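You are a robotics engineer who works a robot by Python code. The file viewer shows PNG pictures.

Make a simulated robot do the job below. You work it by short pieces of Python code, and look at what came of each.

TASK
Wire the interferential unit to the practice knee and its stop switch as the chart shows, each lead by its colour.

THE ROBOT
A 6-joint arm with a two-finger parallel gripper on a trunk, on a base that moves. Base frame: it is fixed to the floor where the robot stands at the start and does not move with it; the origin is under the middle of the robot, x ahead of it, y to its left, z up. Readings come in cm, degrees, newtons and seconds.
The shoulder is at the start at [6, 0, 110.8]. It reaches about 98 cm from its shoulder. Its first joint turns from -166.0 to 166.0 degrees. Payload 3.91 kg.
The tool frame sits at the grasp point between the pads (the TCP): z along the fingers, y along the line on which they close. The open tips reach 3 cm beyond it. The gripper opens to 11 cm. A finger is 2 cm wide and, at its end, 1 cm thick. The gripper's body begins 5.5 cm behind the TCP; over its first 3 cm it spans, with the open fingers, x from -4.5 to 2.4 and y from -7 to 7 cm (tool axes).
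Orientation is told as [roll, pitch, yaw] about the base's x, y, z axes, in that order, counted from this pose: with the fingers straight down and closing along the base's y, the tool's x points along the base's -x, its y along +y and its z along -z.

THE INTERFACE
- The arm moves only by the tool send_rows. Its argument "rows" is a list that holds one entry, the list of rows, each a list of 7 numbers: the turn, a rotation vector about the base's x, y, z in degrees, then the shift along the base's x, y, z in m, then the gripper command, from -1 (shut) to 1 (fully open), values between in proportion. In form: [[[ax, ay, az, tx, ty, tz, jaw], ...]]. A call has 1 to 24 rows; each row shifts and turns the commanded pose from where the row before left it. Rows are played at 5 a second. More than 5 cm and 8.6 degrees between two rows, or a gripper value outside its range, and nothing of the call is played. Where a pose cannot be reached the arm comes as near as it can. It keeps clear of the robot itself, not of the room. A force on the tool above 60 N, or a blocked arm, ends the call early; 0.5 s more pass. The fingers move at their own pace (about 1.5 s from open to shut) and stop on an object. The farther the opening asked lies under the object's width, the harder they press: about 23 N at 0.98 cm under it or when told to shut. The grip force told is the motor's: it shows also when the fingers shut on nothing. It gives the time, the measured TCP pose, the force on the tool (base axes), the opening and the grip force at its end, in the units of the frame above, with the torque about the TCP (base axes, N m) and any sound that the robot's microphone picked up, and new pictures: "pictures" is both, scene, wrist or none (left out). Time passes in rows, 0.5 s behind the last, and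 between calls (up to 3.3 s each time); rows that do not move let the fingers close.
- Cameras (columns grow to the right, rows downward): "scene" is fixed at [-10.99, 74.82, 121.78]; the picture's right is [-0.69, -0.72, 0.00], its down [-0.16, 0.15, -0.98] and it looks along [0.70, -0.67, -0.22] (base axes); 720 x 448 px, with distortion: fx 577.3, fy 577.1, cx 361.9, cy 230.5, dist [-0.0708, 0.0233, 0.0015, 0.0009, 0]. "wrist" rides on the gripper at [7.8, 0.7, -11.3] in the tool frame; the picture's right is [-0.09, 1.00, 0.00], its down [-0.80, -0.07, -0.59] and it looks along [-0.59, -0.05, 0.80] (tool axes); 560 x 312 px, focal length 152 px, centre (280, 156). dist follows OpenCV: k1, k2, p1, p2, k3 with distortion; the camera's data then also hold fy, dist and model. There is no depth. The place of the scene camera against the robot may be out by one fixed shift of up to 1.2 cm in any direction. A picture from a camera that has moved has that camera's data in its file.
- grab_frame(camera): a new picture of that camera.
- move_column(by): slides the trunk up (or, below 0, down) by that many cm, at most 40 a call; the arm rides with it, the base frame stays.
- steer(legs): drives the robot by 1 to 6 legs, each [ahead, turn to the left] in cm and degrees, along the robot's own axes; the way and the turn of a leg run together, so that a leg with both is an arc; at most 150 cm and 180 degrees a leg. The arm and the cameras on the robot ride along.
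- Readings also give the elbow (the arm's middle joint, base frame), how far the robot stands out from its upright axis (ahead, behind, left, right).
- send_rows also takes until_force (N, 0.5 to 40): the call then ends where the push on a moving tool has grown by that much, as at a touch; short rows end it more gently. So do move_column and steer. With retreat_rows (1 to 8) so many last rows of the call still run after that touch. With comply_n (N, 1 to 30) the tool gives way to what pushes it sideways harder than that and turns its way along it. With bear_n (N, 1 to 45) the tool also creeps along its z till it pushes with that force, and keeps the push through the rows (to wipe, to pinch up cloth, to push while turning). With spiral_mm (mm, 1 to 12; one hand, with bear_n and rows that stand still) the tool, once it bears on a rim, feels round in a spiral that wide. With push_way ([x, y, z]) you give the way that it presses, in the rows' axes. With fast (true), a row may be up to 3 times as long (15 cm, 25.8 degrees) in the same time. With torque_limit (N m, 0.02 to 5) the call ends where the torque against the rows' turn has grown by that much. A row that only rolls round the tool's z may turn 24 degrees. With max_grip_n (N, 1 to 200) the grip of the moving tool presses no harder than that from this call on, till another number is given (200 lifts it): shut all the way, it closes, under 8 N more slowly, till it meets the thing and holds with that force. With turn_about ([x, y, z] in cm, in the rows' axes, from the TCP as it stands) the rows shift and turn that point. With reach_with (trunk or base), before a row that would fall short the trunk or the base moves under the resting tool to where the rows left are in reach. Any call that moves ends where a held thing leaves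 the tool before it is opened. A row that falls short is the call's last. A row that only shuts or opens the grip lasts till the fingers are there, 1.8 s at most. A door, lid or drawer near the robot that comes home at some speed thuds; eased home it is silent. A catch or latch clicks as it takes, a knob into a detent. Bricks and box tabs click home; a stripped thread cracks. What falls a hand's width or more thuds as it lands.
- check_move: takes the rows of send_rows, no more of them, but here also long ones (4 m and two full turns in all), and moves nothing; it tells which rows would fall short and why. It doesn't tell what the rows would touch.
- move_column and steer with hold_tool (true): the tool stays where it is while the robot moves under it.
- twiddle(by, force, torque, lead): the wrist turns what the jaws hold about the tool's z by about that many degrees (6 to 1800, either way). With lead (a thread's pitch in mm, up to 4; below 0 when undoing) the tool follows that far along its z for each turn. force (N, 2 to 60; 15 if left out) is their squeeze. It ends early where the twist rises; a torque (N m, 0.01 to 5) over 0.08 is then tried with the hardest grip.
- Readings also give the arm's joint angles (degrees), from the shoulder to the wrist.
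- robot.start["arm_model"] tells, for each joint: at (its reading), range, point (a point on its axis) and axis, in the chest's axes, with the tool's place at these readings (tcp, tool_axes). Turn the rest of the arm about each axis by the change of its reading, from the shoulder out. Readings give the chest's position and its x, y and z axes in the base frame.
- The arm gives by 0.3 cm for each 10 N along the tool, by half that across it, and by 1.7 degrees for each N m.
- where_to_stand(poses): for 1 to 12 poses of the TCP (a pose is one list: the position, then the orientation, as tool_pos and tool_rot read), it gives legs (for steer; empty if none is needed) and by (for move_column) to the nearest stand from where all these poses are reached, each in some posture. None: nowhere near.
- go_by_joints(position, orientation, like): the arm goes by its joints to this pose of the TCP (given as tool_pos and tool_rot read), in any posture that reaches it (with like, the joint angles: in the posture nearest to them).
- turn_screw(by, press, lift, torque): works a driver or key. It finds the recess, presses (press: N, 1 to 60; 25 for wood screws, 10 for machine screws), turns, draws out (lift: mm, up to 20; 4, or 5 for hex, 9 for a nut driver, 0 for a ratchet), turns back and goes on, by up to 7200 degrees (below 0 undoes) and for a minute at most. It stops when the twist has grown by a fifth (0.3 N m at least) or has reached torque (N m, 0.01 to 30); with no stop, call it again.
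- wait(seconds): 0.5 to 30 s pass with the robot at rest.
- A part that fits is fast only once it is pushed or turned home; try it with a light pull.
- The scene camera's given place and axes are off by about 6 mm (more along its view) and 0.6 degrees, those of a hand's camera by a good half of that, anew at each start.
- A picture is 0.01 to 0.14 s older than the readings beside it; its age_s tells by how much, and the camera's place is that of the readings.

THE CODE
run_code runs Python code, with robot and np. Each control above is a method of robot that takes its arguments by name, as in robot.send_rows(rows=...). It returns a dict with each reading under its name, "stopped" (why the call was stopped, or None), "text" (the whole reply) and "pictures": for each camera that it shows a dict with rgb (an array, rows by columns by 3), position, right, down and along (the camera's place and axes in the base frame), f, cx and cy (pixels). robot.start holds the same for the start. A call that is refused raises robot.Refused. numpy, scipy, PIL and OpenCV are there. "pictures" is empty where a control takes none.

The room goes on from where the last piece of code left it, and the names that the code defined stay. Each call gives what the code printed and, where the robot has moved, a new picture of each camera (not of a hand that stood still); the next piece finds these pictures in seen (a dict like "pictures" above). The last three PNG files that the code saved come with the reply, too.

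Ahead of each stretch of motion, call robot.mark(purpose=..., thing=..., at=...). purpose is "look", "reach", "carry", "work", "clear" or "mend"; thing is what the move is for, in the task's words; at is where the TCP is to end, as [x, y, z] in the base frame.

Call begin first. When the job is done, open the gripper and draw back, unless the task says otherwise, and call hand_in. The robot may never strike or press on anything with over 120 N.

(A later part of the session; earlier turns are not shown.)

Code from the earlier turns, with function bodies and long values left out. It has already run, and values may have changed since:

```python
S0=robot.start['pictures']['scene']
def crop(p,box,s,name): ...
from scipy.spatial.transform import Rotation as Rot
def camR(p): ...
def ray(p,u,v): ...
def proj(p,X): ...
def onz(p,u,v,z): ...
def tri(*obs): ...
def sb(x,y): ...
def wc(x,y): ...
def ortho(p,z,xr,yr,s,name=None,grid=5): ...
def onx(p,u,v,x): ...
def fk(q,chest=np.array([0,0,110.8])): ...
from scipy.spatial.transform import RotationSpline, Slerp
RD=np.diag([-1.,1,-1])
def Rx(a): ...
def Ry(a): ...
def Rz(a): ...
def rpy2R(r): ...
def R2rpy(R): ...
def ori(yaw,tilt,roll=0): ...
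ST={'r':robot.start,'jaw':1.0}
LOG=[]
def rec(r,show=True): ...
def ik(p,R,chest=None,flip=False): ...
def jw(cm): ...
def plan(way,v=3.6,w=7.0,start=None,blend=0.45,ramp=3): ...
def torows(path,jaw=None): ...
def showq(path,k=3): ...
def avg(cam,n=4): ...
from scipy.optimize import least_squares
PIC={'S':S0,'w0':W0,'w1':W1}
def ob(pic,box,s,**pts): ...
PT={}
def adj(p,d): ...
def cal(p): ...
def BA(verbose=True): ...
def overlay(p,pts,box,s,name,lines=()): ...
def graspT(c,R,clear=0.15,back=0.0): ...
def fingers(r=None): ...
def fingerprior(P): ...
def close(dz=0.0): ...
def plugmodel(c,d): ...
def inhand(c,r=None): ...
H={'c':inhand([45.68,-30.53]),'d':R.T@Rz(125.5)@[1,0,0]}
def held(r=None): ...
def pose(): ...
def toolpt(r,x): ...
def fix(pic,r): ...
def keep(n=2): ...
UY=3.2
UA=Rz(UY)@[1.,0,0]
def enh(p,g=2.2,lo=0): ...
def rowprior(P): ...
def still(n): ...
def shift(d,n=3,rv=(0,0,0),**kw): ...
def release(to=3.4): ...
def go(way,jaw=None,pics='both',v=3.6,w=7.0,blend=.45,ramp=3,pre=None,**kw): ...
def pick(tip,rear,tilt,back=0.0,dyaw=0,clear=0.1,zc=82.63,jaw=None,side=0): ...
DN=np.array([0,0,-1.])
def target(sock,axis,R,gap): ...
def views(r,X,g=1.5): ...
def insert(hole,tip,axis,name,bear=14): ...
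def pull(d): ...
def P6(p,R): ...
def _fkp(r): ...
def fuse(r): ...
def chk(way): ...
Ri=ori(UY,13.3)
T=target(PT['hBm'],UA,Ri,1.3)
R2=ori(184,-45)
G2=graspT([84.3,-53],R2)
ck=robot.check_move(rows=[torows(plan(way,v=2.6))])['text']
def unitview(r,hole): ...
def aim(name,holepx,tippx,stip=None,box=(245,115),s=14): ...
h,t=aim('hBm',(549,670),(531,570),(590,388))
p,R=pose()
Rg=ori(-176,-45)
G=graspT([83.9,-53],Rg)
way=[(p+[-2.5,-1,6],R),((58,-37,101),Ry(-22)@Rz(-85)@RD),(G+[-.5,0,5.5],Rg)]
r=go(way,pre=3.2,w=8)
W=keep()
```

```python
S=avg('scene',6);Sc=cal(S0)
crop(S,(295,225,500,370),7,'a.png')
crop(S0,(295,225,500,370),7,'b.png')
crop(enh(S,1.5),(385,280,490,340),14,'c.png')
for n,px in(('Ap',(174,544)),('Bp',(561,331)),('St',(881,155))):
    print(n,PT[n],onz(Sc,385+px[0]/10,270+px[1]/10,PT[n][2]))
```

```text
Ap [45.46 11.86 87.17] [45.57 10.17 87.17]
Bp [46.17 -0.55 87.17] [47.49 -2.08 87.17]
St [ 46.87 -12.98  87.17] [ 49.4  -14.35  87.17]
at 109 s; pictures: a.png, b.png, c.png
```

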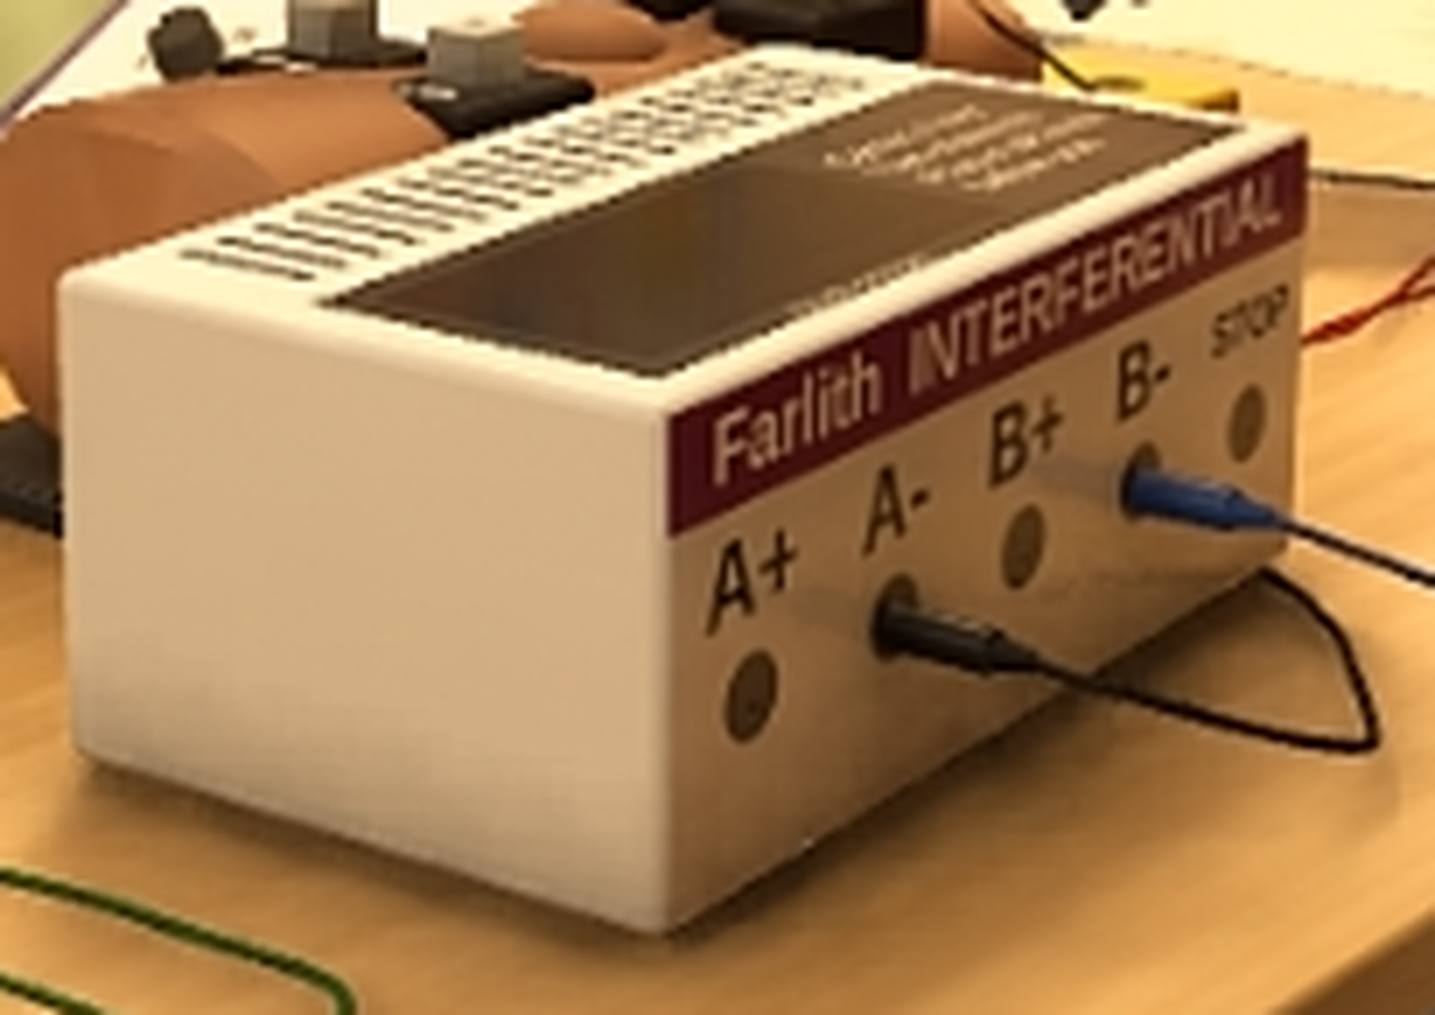

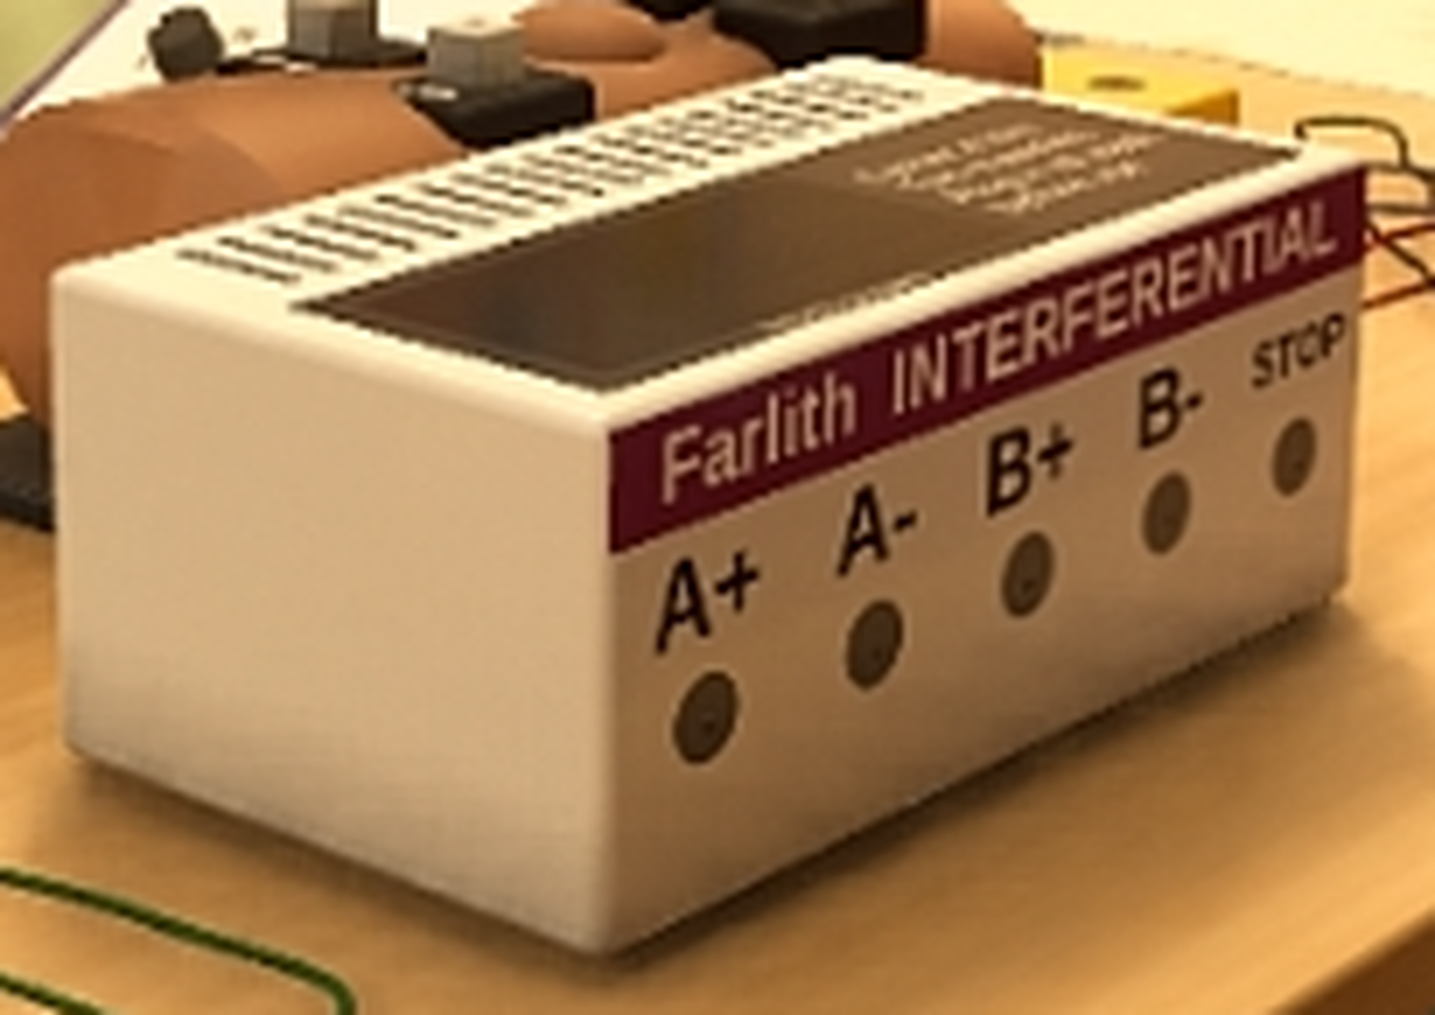

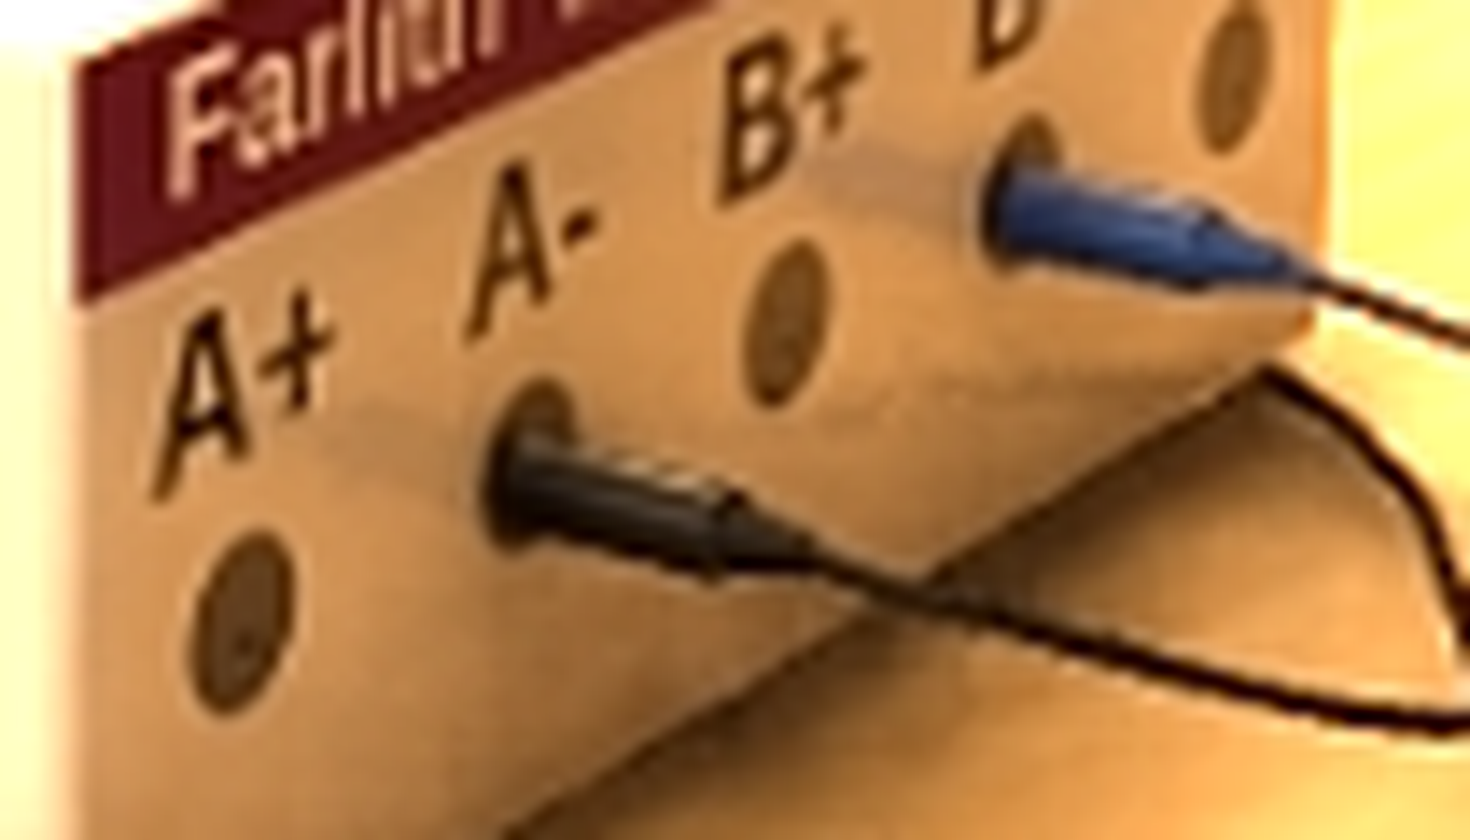

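```python
def onplane(p,u,v,P0,n):
    o,d=ray(p,u,v);return o+d*((P0-o)@n)/(d@n)
fl=onplane(Sc,295+606/7,225+405/7,PT['Bp'],UA);fr=onplane(Sc,295+1364/7,225+152/7,PT['Bp'],UA)
bl=onplane(Sc,295+50/7,225+272/7,fl,Rz(90)@UA);print(fl,fr,bl)
new={'Ap':(385+243/14,280+622/14),'Bp':(385+787/14,280+323/14),'St':(385+1232/14,280+78/14)}
c0=PT['Bp'].copy()
def mv(x,X): return Rz(x[2])@(X-c0)+c0+[x[0],x[1],0]
s=least_squares(lambda x:np.ravel([proj(Sc,mv(x,PT[n]))-new[n] for n in new]),[0,0,0]);print(s.x,s.fun)
PT0=dict(PT);cen0=c0+UA*8.5;print('centre shift',mv(s.x,cen0)-cen0)
for n in['St','Bm','Bp','Am','Ap']:
    PT[n]=mv(s.x,PT[n]);PT['h'+n]=mv(s.x,PT['h'+n])
UY=3.2+s.x[2];UA=Rz(UY)@[1.,0,0]
print('chart foot',onz(cal(PIC['w15']),487/3,300/3,82.3),onz(Sc,245,291,82.2))
BOX={'unit':(np.r_[(PT['Bp']+UA*8.6)[:2],88.4],(8.7,16.2,6.4),UY),
 'knee':((76.5,-16,88),(6.5,21,6.3),3.6),'switch':((77.3,-41.8,85),(5.6,3.1,3.2),3.6),'button':((80.3,-41.5,88.6),(1.4,1.4,.8),0),
 'board':((76.5,-19,82.3),(8,27.5,.7),3.6),'chart':((90.4,-9,106),(1.6,30,24),3.4),'table':((64,-12,80),(29,59,2),3.3)}
for n in('k1','k2','k3','k4'): BOX[n]=(PT[n]-[0,0,1],(1,1,1),3.6)
def addplug(n):
    BOX['plug '+n]=(PT[n]+[0,0,2.2],(.6,.6,2.2),0) if n[0]!='h' else (PT[n]-UA*2.2,(2.2,.6,.6),UY)
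for n in('k4','hAm','hBm'): addplug(n)
def grid(x,y,z,s=.9):
    return np.array(np.meshgrid(*[np.linspace(a,b,max(2,int(abs(b-a)/s)+1)) for a,b in(x,y,z)])).reshape(3,-1).T
def handpts(op,holding):
    h=op/2;G={'finger':np.vstack([grid((-1,1),(sg*h,sg*(h+1.1)),(.5,3),.5) for sg in(1,-1)]+[grid((-1.1,1.1),(sg*h,sg*(h+1.5)),(-5.5,.5)) for sg in(1,-1)]),
     'body':np.vstack([grid((-2.4,2.4),(-6,6),(-10.5,-5.5)),grid((-4.5,-2.4),(-2,2),(-10,-5.5)),grid((-3.8,3.8),(-3.8,3.8),(-17,-10.5),1.5)]),'cam':grid((6,10.6),(-1.6,3),(-14.6,-10.2))}
    if holding: G['plug']=np.vstack(plugmodel(H['c'],H['d']))
    return G
def clearance(path,op=None,holding=None,lim=2.5):
    holding=ST['jaw']==-1 if holding is None else holding;op=op or ST['r']['opening'];G=handpts(op,holding);out={}
    C=np.array(ST['r']['chest axes']).T;n=len(path)
    sl=Slerp(range(n),Rot.from_matrix([b for a,b in path]));P=np.array([a for a,b in path])
    for t in np.arange(0,n-.99,.25):
        p=np.array([np.interp(t,range(n),P[:,k]) for k in range(3)]);R=sl(t).as_matrix()
        parts={k:(p+g@R.T,0) for k,g in G.items()};q=ik(p,R)
        if not np.isnan(q).any():
            J=fk(q,np.zeros(3))[2]@C.T+ST['r']['chest position'];parts['arm']=(np.vstack([np.linspace(J[1],J[3],8),np.linspace(J[3],J[5],12),np.linspace(J[4],J[5],8)]),5.5)
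        for b,(c,hs,yw) in BOX.items():
            for k,(X,rad) in parts.items():
                d=np.abs((X-c)@Rz(yw))-hs;d=(np.linalg.norm(np.maximum(d,0),axis=1)+np.minimum(d.max(1),0)).min()-rad
                if d<lim: out.setdefault((b,k),[]).append((t,d))
    for k,v in out.items():
        t,d=min(v,key=lambda a:a[1]);print('  near',k,'%.1f at %.1f'%(d,t),'span',v[0][0],v[-1][0],'of',n-1)
    return min([d for v in out.values() for t,d in v if t>0.5],default=9)
Rg=ori(9.5-180,-45);clearance(plan([(graspT([83.7,-52.9],Rg,.1),Rg)]))
```

```text
[45.28 15.29 95.23] [ 47.02 -15.79  95.01] [62.93 16.27 94.76]
[ 1.32 -1.53  5.73] [ 0.01  0.06 -0.07  0.03  0.06 -0.12]
centre shift [ 1.23 -0.68  0.  ]
chart foot [ 92.04 -33.5   82.3 ] [89.87 10.79 82.2 ]
  near ('table', 'finger') 0.1 at 4.0 span 2.25 4.0 of 4
at 109 s; pictures: none, as the robot has not moved
```

```python
crop(S,(385,165,455,245),12,'c.png');S15=S
r=pick((86.9,-52.4),(81.6,-53.27),-45,back=.45)
```

```text
len 5.370931017989351 az 9.32202061024656 c [ 84.15 -52.85]
#31 pos [82.19, -53.17, 84.92] rot [0.1, 45.0, -170.4] F [-0.4, 0.5, -0.2] M [0.0, 0.02, 0.02] open 3.16 0.0 q [-33.4, 56.6, 0.0, 60.2, 50.3, 38.4, 103.5] stop None
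    joints allow a turn about the tool's z of: [70.0, -270.0] | stops so far: 1
#32 pos [82.16, -53.13, 84.95] rot [0.1, 45.0, -170.4] F [0.1, 0.2, 1.1] M [0.0, -0.02, -0.03] open 1.03 22.9 q [-33.4, 56.5, 0.0, 60.3, 50.3, 38.4, 103.5] stop None
    mean force: [0.1, -0.1, 0.05] | joints allow a turn about the tool's z of: [70.0, -270.0] | stops so far: 1
{'c': array([-0.2 ,  0.  ,  2.99]), 'd': array([0.71, 0.  , 0.71]), 'tip': array([1.77, 0.  , 4.97]), 'hole': array([46.34, -6.58, 86.98]), 'ax': array([1.  , 0.06, 0.  ])}
w16
at 112 s; pictures: scene, wrist, c.png, a.png, b.png
```

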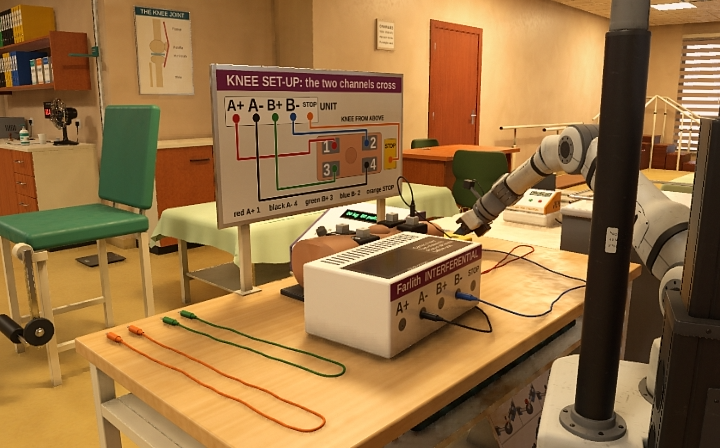

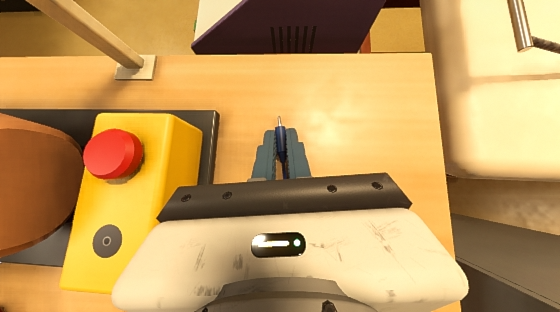

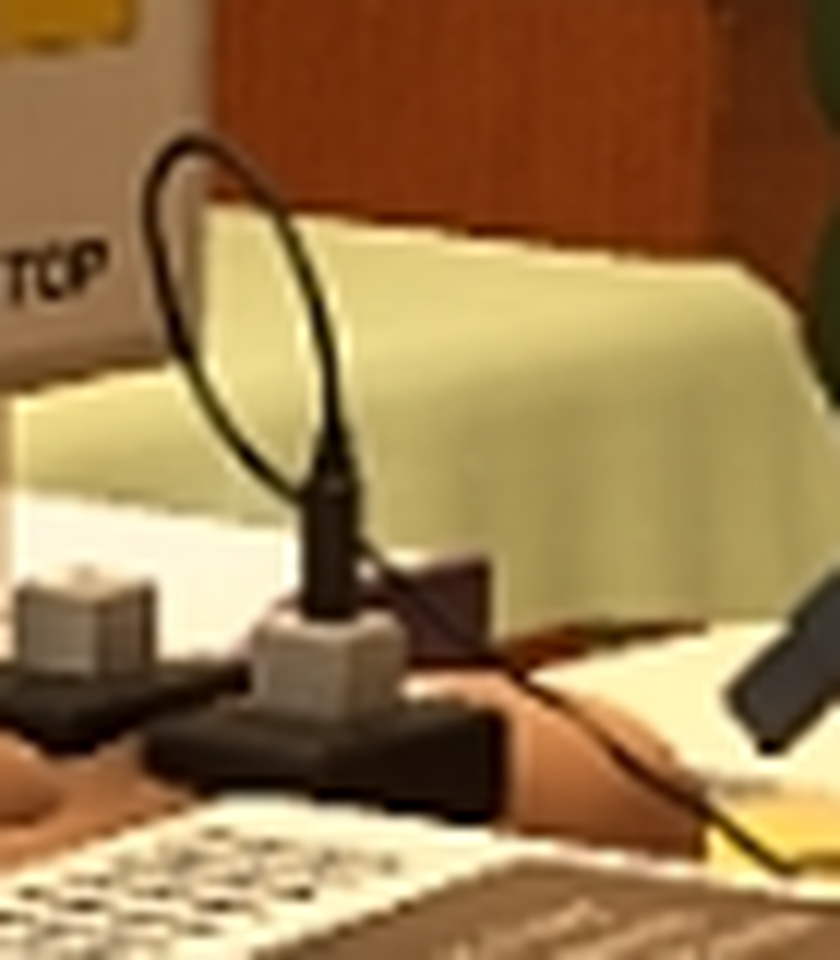

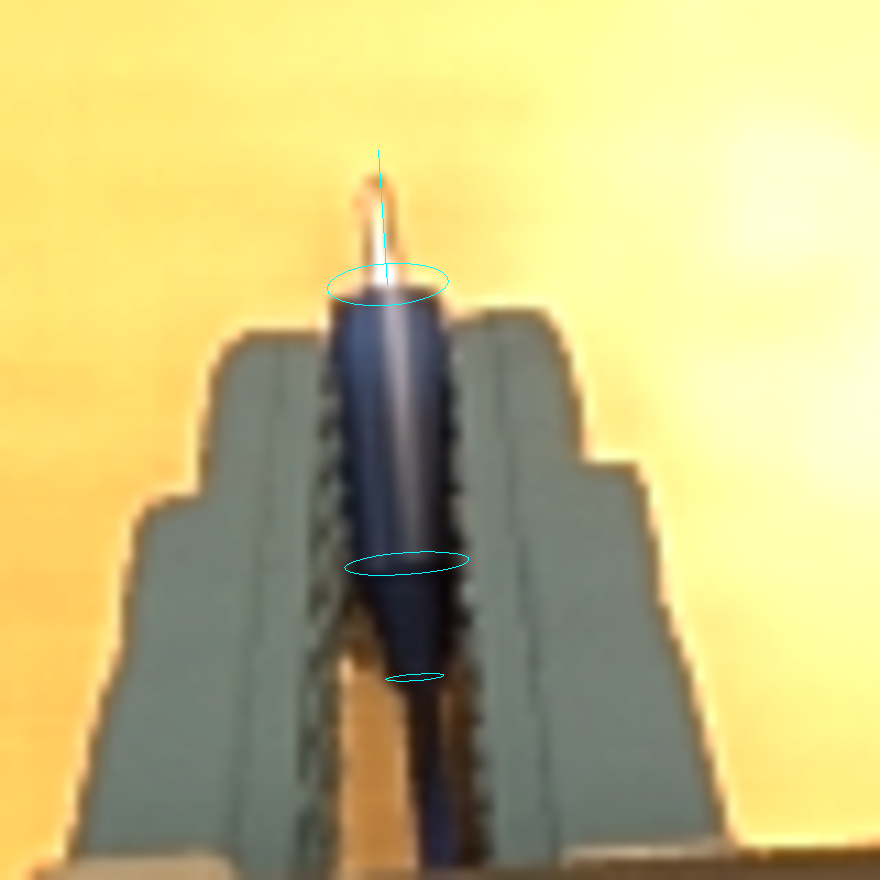

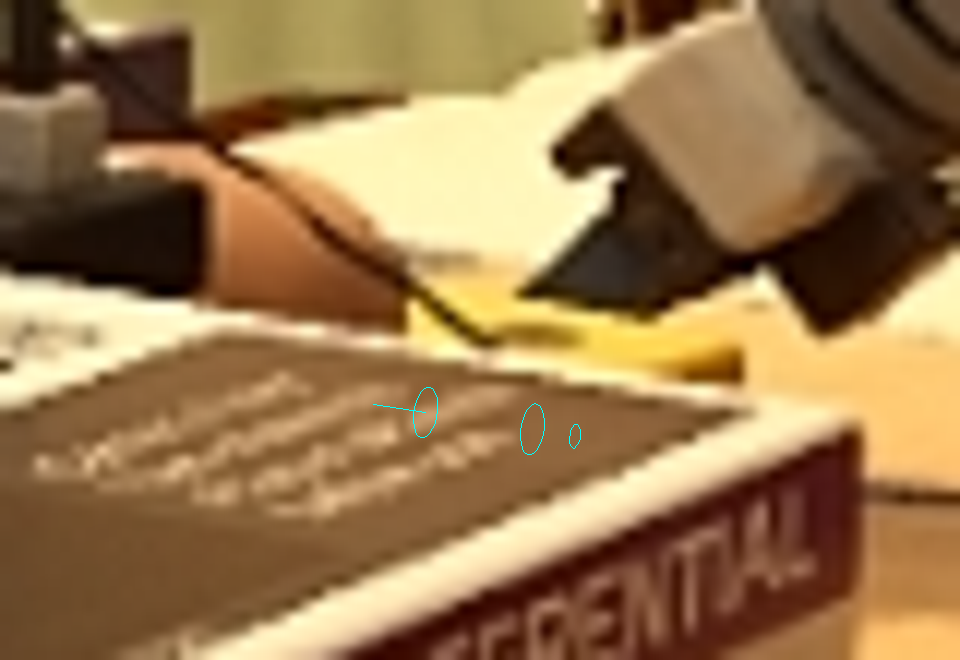

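```python
H['c']=H['c']-.15*H['d'];H['tip']=H['c']+2.75*H['d']
def dens(P,n=12): P=np.array(P,float);return np.vstack([np.linspace(a,b,n,endpoint=False) for a,b in zip(P[:-1],P[1:])])
sc=dens(np.array([(195,135),(160,165),(150,220),(180,350),(240,445),(300,500),(400,580),(520,680),(660,780),(790,870)])/12+[385,165])
w17=cal(fix(LOG[17]['pictures']['wrist'],LOG[17]))
for u in [(249,172),(228,142),(205,103),(182,68),(163,30)]:
    X,e=min((tri((w17,*u),(Sc,*a)) for a in sc),key=lambda a:a[1][0]);print(X,e)
for x in (76,78,80): print(onx(Sc,385+195/12,165+135/12,x))
for x in (80,82,84): print(onx(Sc,385+150/12,165+220/12,x))
```

```text
[ 83.1  -30.06 100.43] [0.05 0.05]
[ 80.68 -32.58  95.68] [0.01 0.01]
[ 74.52 -33.12  92.39] [0.02 0.02]
[ 70.84 -33.49  90.71] [0.06 0.06]
[ 68.36 -32.67  90.31] [0.63 0.63]
[ 76.   -22.94 105.04]
[ 78.   -25.17 104.67]
[ 80.   -27.4  104.29]
[ 80.   -26.11 102.72]
[ 82.   -28.31 102.31]
[ 84.   -30.51 101.91]
at 112 s; pictures: none, as the robot has not moved
```

```python
p,R=pose();Ri=ori(-68,45);T=target(PT['k2'],DN,Ri,1.8)
way=[(p+[-1,1,11],ori(-155,-41)),((80,-35,109.5),ori(-100,-14)),((79.2,-22.3,110.5),ori(-70,32)),(T,Ri)]
path=plan(way,v=3,w=8);showq(path);c=clearance(path)
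ck=robot.check_move(rows=[torows(path[::2]+[path[-1]])])['text'];print(ck,c)
def kneeview(r,hole):
    W=keep(4);S=avg('scene',4)
    overlay(W,[hole],(130,0,430,190),5,'a.png')
    overlay(W,[hole,toolpt(r,H['tip'])],(250,80,320,140),14,'b.png')
    u=proj(cal(S),hole).round().astype(int);box=(u[0]-30,u[1]-35,u[0]+40,u[1]+12);ST['box']=box
    overlay(S,[hole,toolpt(r,H['tip'])],box,18,'c.png');return W
if ck.startswith('every') and c>0:
    robot.mark(purpose='carry',thing='blue lead to knee pad 2',at=list(map(float,T+DN*3.2)))
```

```text
0 [ 82.2  -53.14  84.89] [-33.  57.   0.  60.  50.  38. 103.]
3 [ 81.75 -52.69  89.83] [-33.  55.   0.  54.  44.  49. 106.]
6 [ 81.07 -49.96  97.38] [-34.  56.   0.  39.  36.  69. 107.]
9 [ 80.6  -43.53 102.73] [nan nan nan nan nan nan nan]
12 [ 80.15 -37.08 107.32] [nan nan nan nan nan nan nan]
15 [ 79.76 -31.16 109.67] [nan nan nan nan nan nan nan]
18 [ 79.41 -25.67 110.23] [-65.  50.   0.  26. -19.  97.  73.]
21 [ 79.19 -22.29 107.13] [-72.  40.   0.  53. -37.  78.  80.]
24 [ 79.18 -22.26 102.16] [-74.  39.   0.  65. -47.  69.  90.]
  near ('table', 'finger') 0.1 at 0.0 span 0.0 2.0 of 24
  near ('table', 'plug') 0.0 at 0.0 span 0.0 2.0 of 24
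  near ('k2', 'plug') 1.8 at 24.0 span 23.0 24.0 of 24
would fall short: row 5, 6, 7, 8, 9 (row 5: the arm is stretched; short by 3.8 cm and 11.0 degrees; another posture of the arm reaches the last pose; with reach_with the robot looks for a place from which the rows are in reach) 0.5323785214225576
at 112 s; pictures: scene, wrist
```

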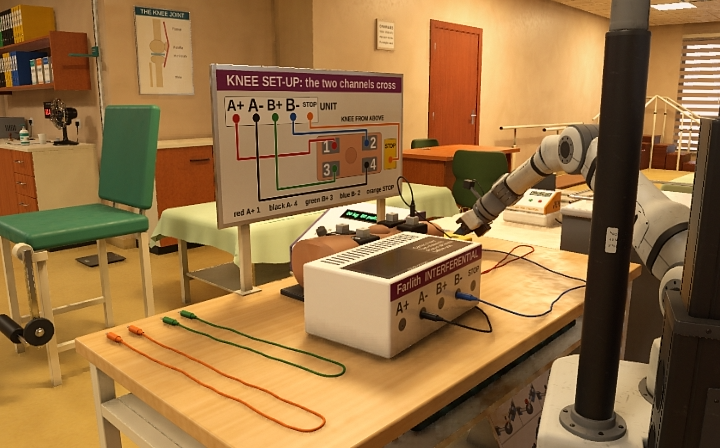

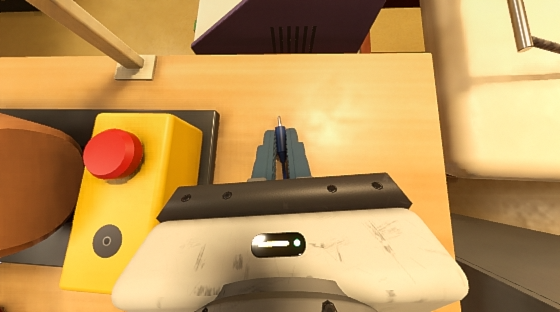

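```python
def lean(az,t,roll): return Rz(az)@Ry(-t)@Rz(roll)@RD
way=[(p+[-2,1,11],lean(4,42,-160)),((78,-35,108.8),lean(-22,36,-88)),((78,-22.3,110),lean(-55,40,-22)),(T,Ri)]
path=plan(way,v=3,w=8);showq(path);c=clearance(path)
ck=robot.check_move(rows=[torows(path[::2]+[path[-1]])])['text'];print(ck,c)
if ck.startswith('every') and c>0:
    robot.mark(purpose='carry',thing='blue lead to knee pad 2',at=list(map(float,T+DN*3.2)))
    r=go(way,v=3,w=8);W=kneeview(r,PT['k2'])
```

```text
0 [ 82.2  -53.14  84.89] [-33.  57.   0.  60.  50.  38. 103.]
3 [ 81.3  -52.69  89.82] [-34.  51.   0.  62.  44.  40. 103.]
6 [ 79.95 -49.81  97.39] [-37.  43.   0.  65.  31.  41. 102.]
9 [ 79.02 -42.95 102.81] [-44.  35.   0.  69.  13.  42. 101.]
12 [ 78.25 -35.94 107.41] [-52.  29.   0.  71.  -6.  46. 101.]
15 [ 78.   -29.1  109.36] [-62.  29.   0.  68. -23.  55.  99.]
18 [ 78.13 -23.   109.08] [-71.  32.   0.  65. -37.  66.  93.]
21 [ 79.08 -22.27 102.84] [-74.  39.   0.  65. -46.  69.  90.]
22 [ 79.18 -22.26 102.16] [-74.  39.   0.  65. -47.  69.  90.]
  near ('table', 'finger') 0.1 at 0.0 span 0.0 2.0 of 22
  near ('table', 'plug') 0.0 at 0.0 span 0.0 2.0 of 22
  near ('k2', 'plug') 1.8 at 22.0 span 21.0 22.0 of 22
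every row is in reach 0.5328390904669358
#33 pos [79.36, -22.28, 102.4] rot [0.0, -44.8, -67.9] F [0.1, 0.3, -0.7] M [0.01, 0.0, 0.02] open 1.02 23.0 q [-73.7, 39.7, 0.0, 64.5, -46.6, 69.6, 89.8] stop None
    joints allow a turn about the tool's z of: [80.0, -260.0] | stops so far: 1
w17
at 117 s; pictures: scene, wrist, a.png, b.png, c.png
```

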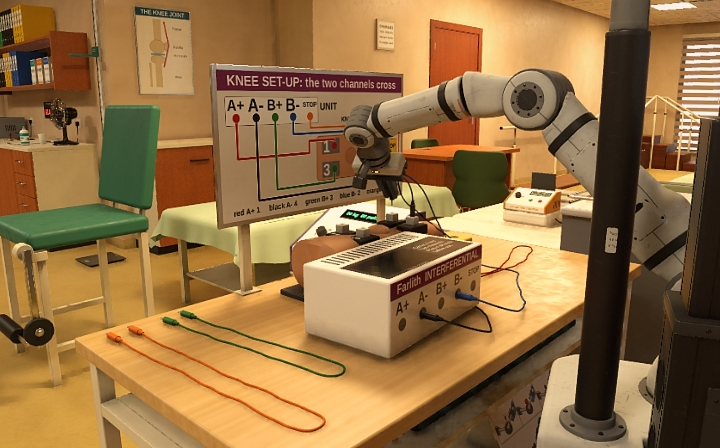

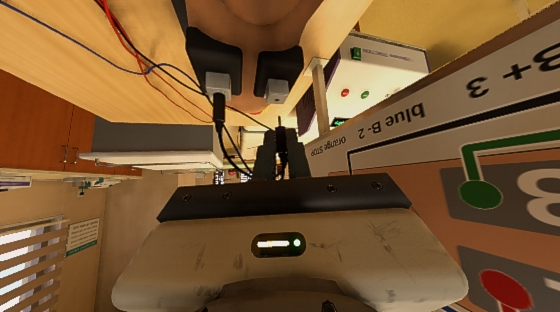

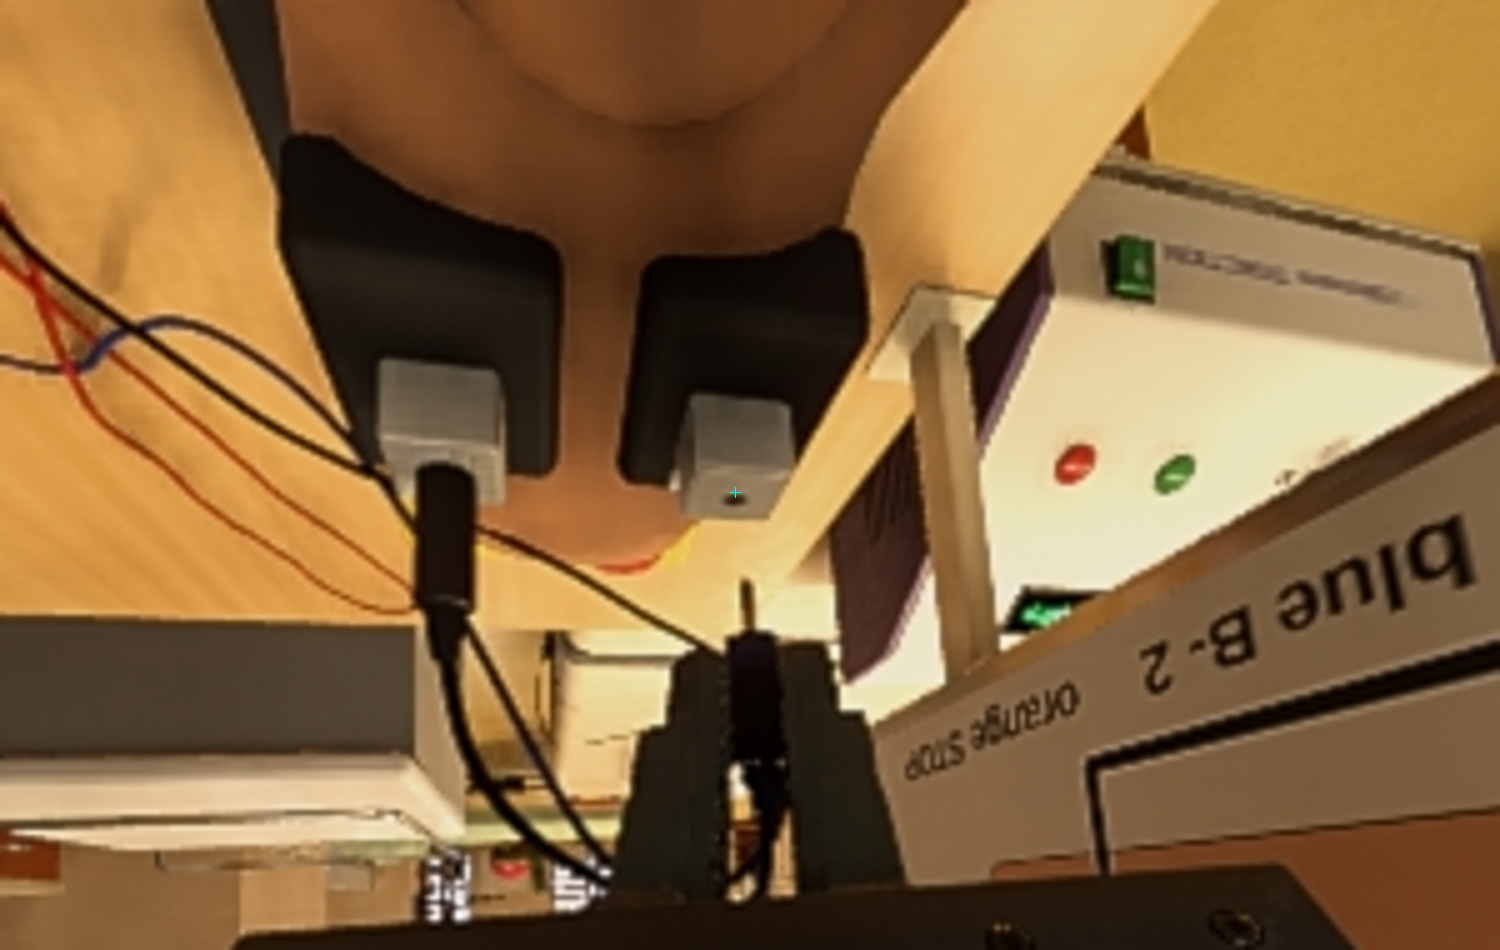

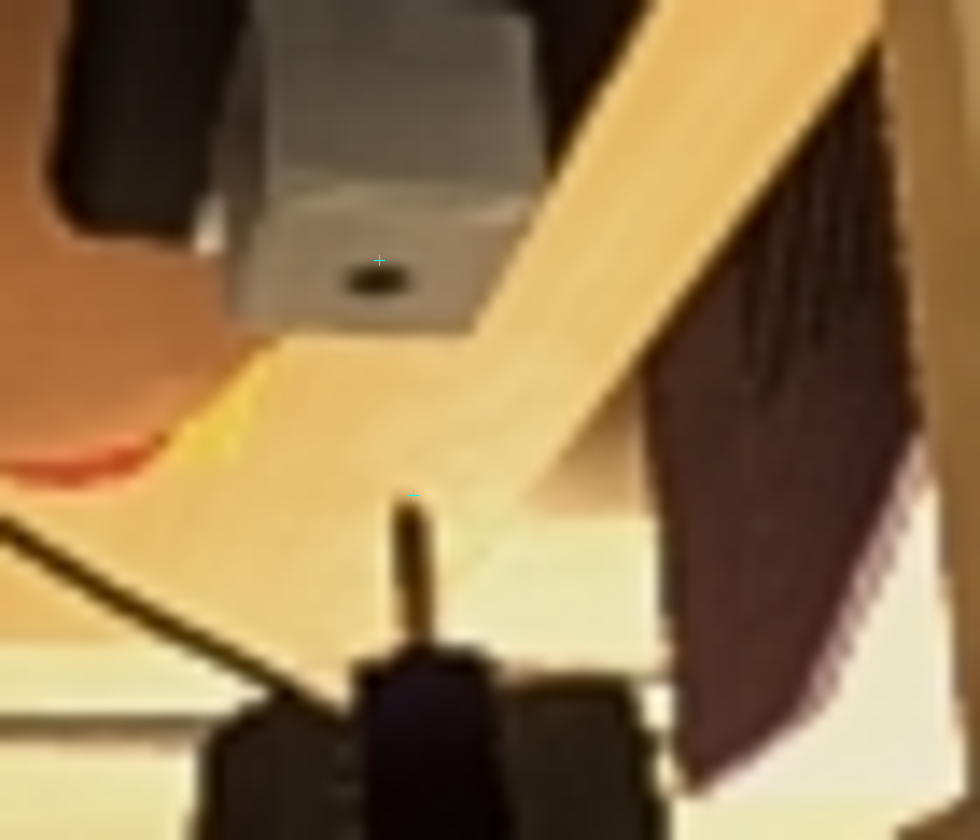

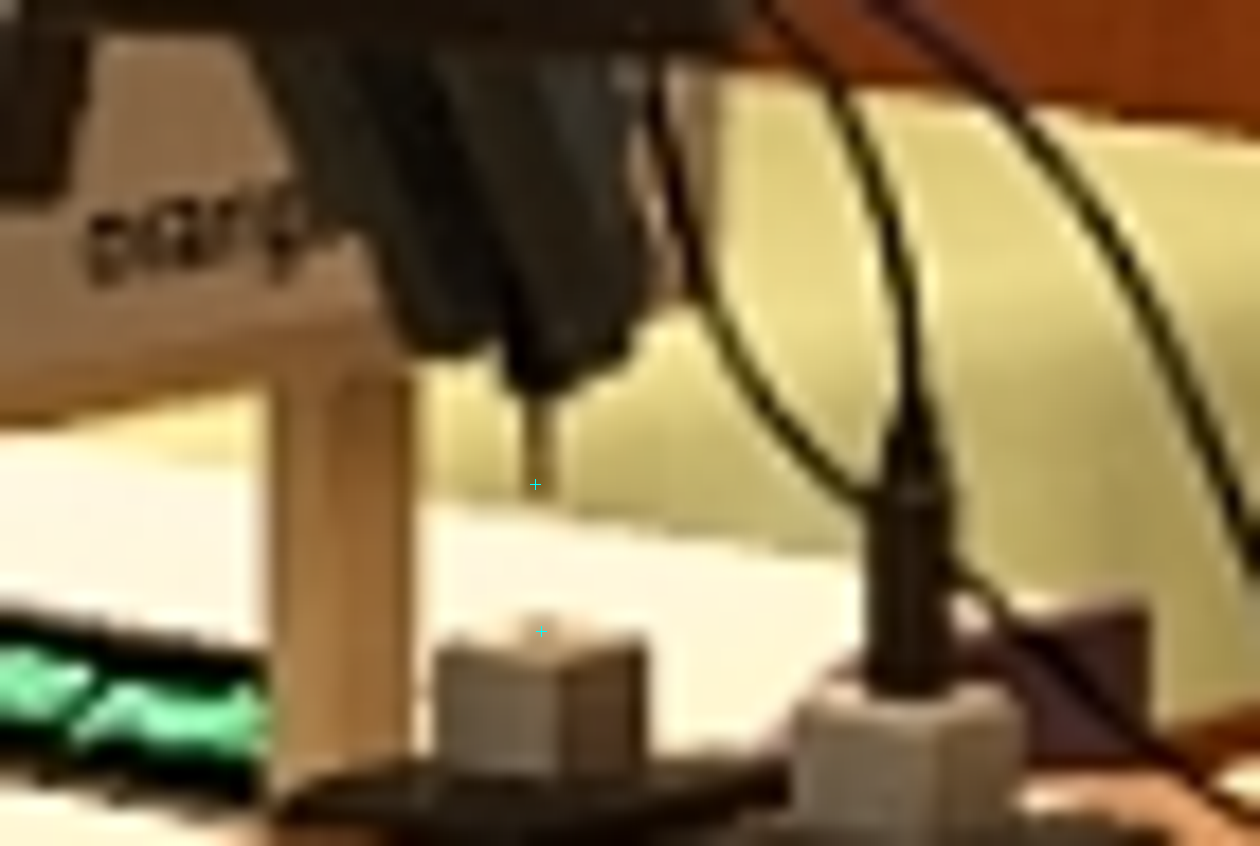

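```python
h,t=aim('k2',(377,280),(408,500),box=(250,80))
r=insert(h,t,DN,'blue lead into knee pad 2',bear=13)
if 'snap' in str(r.get('heard')): r=pull(.25)
W=keep(3)
crop(enh(W,1.3),(0,0,330,200),5,'c.png')
```

```text
model [ 80.02 -24.44  95.92] [ 80.16 -24.43  97.75] [-0.13 -0.01 -1.84]
#34 pos [79.11, -22.21, 100.69] rot [0.0, -44.8, -68.0] F [-0.4, 0.6, -1.0] M [-0.02, -0.01, 0.0] open 1.02 22.7 q [-73.8, 39.8, 0.0, 66.7, -47.3, 68.0, 91.7] stop None
    joints allow a turn about the tool's z of: [80.0, -260.0] | stops so far: 1
#35 pos [79.07, -22.02, 98.89] rot [0.8, -47.6, -67.4] F [-2.6, 1.2, 0.6] M [0.04, 0.05, -0.06] open 1.02 23.0 q [-74.5, 39.6, 0.0, 70.9, -51.8, 64.9, 96.3] stop stopped in row 10: it sank and bears again, or is held from two sides; the commanded pose is now the measured one
    mean force: [1.09, 0.91, 5.85] | joints allow a turn about the tool's z of: [70.0, -260.0] | the tool went since the first touch: [-0.11, 0.14, -0.73] | heard: snap | stops so far: 1 | stopped in row 10: it sank and bears again, or is held from two sides; the commanded pose is now the measured one
tip-hole [-0.01  0.15 -1.41] depth 1.4131020474527674
#36 pos [79.09, -22.04, 98.91] rot [0.7, -47.3, -67.4] F [-2.7, 0.9, -3.1] M [0.18, 0.14, -0.03] open 1.02 23.0 q [-74.4, 39.6, 0.0, 70.8, -51.3, 65.0, 96.0] stop None
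    mean force: [-2.64, 1.4, -3.79] | joints allow a turn about the tool's z of: [70.0, -260.0] | stops so far: 1
pull N 3.79 depth 1.4404752733303354
w18
at 124 s; pictures: scene, wrist, a.png, b.png, c.png
```

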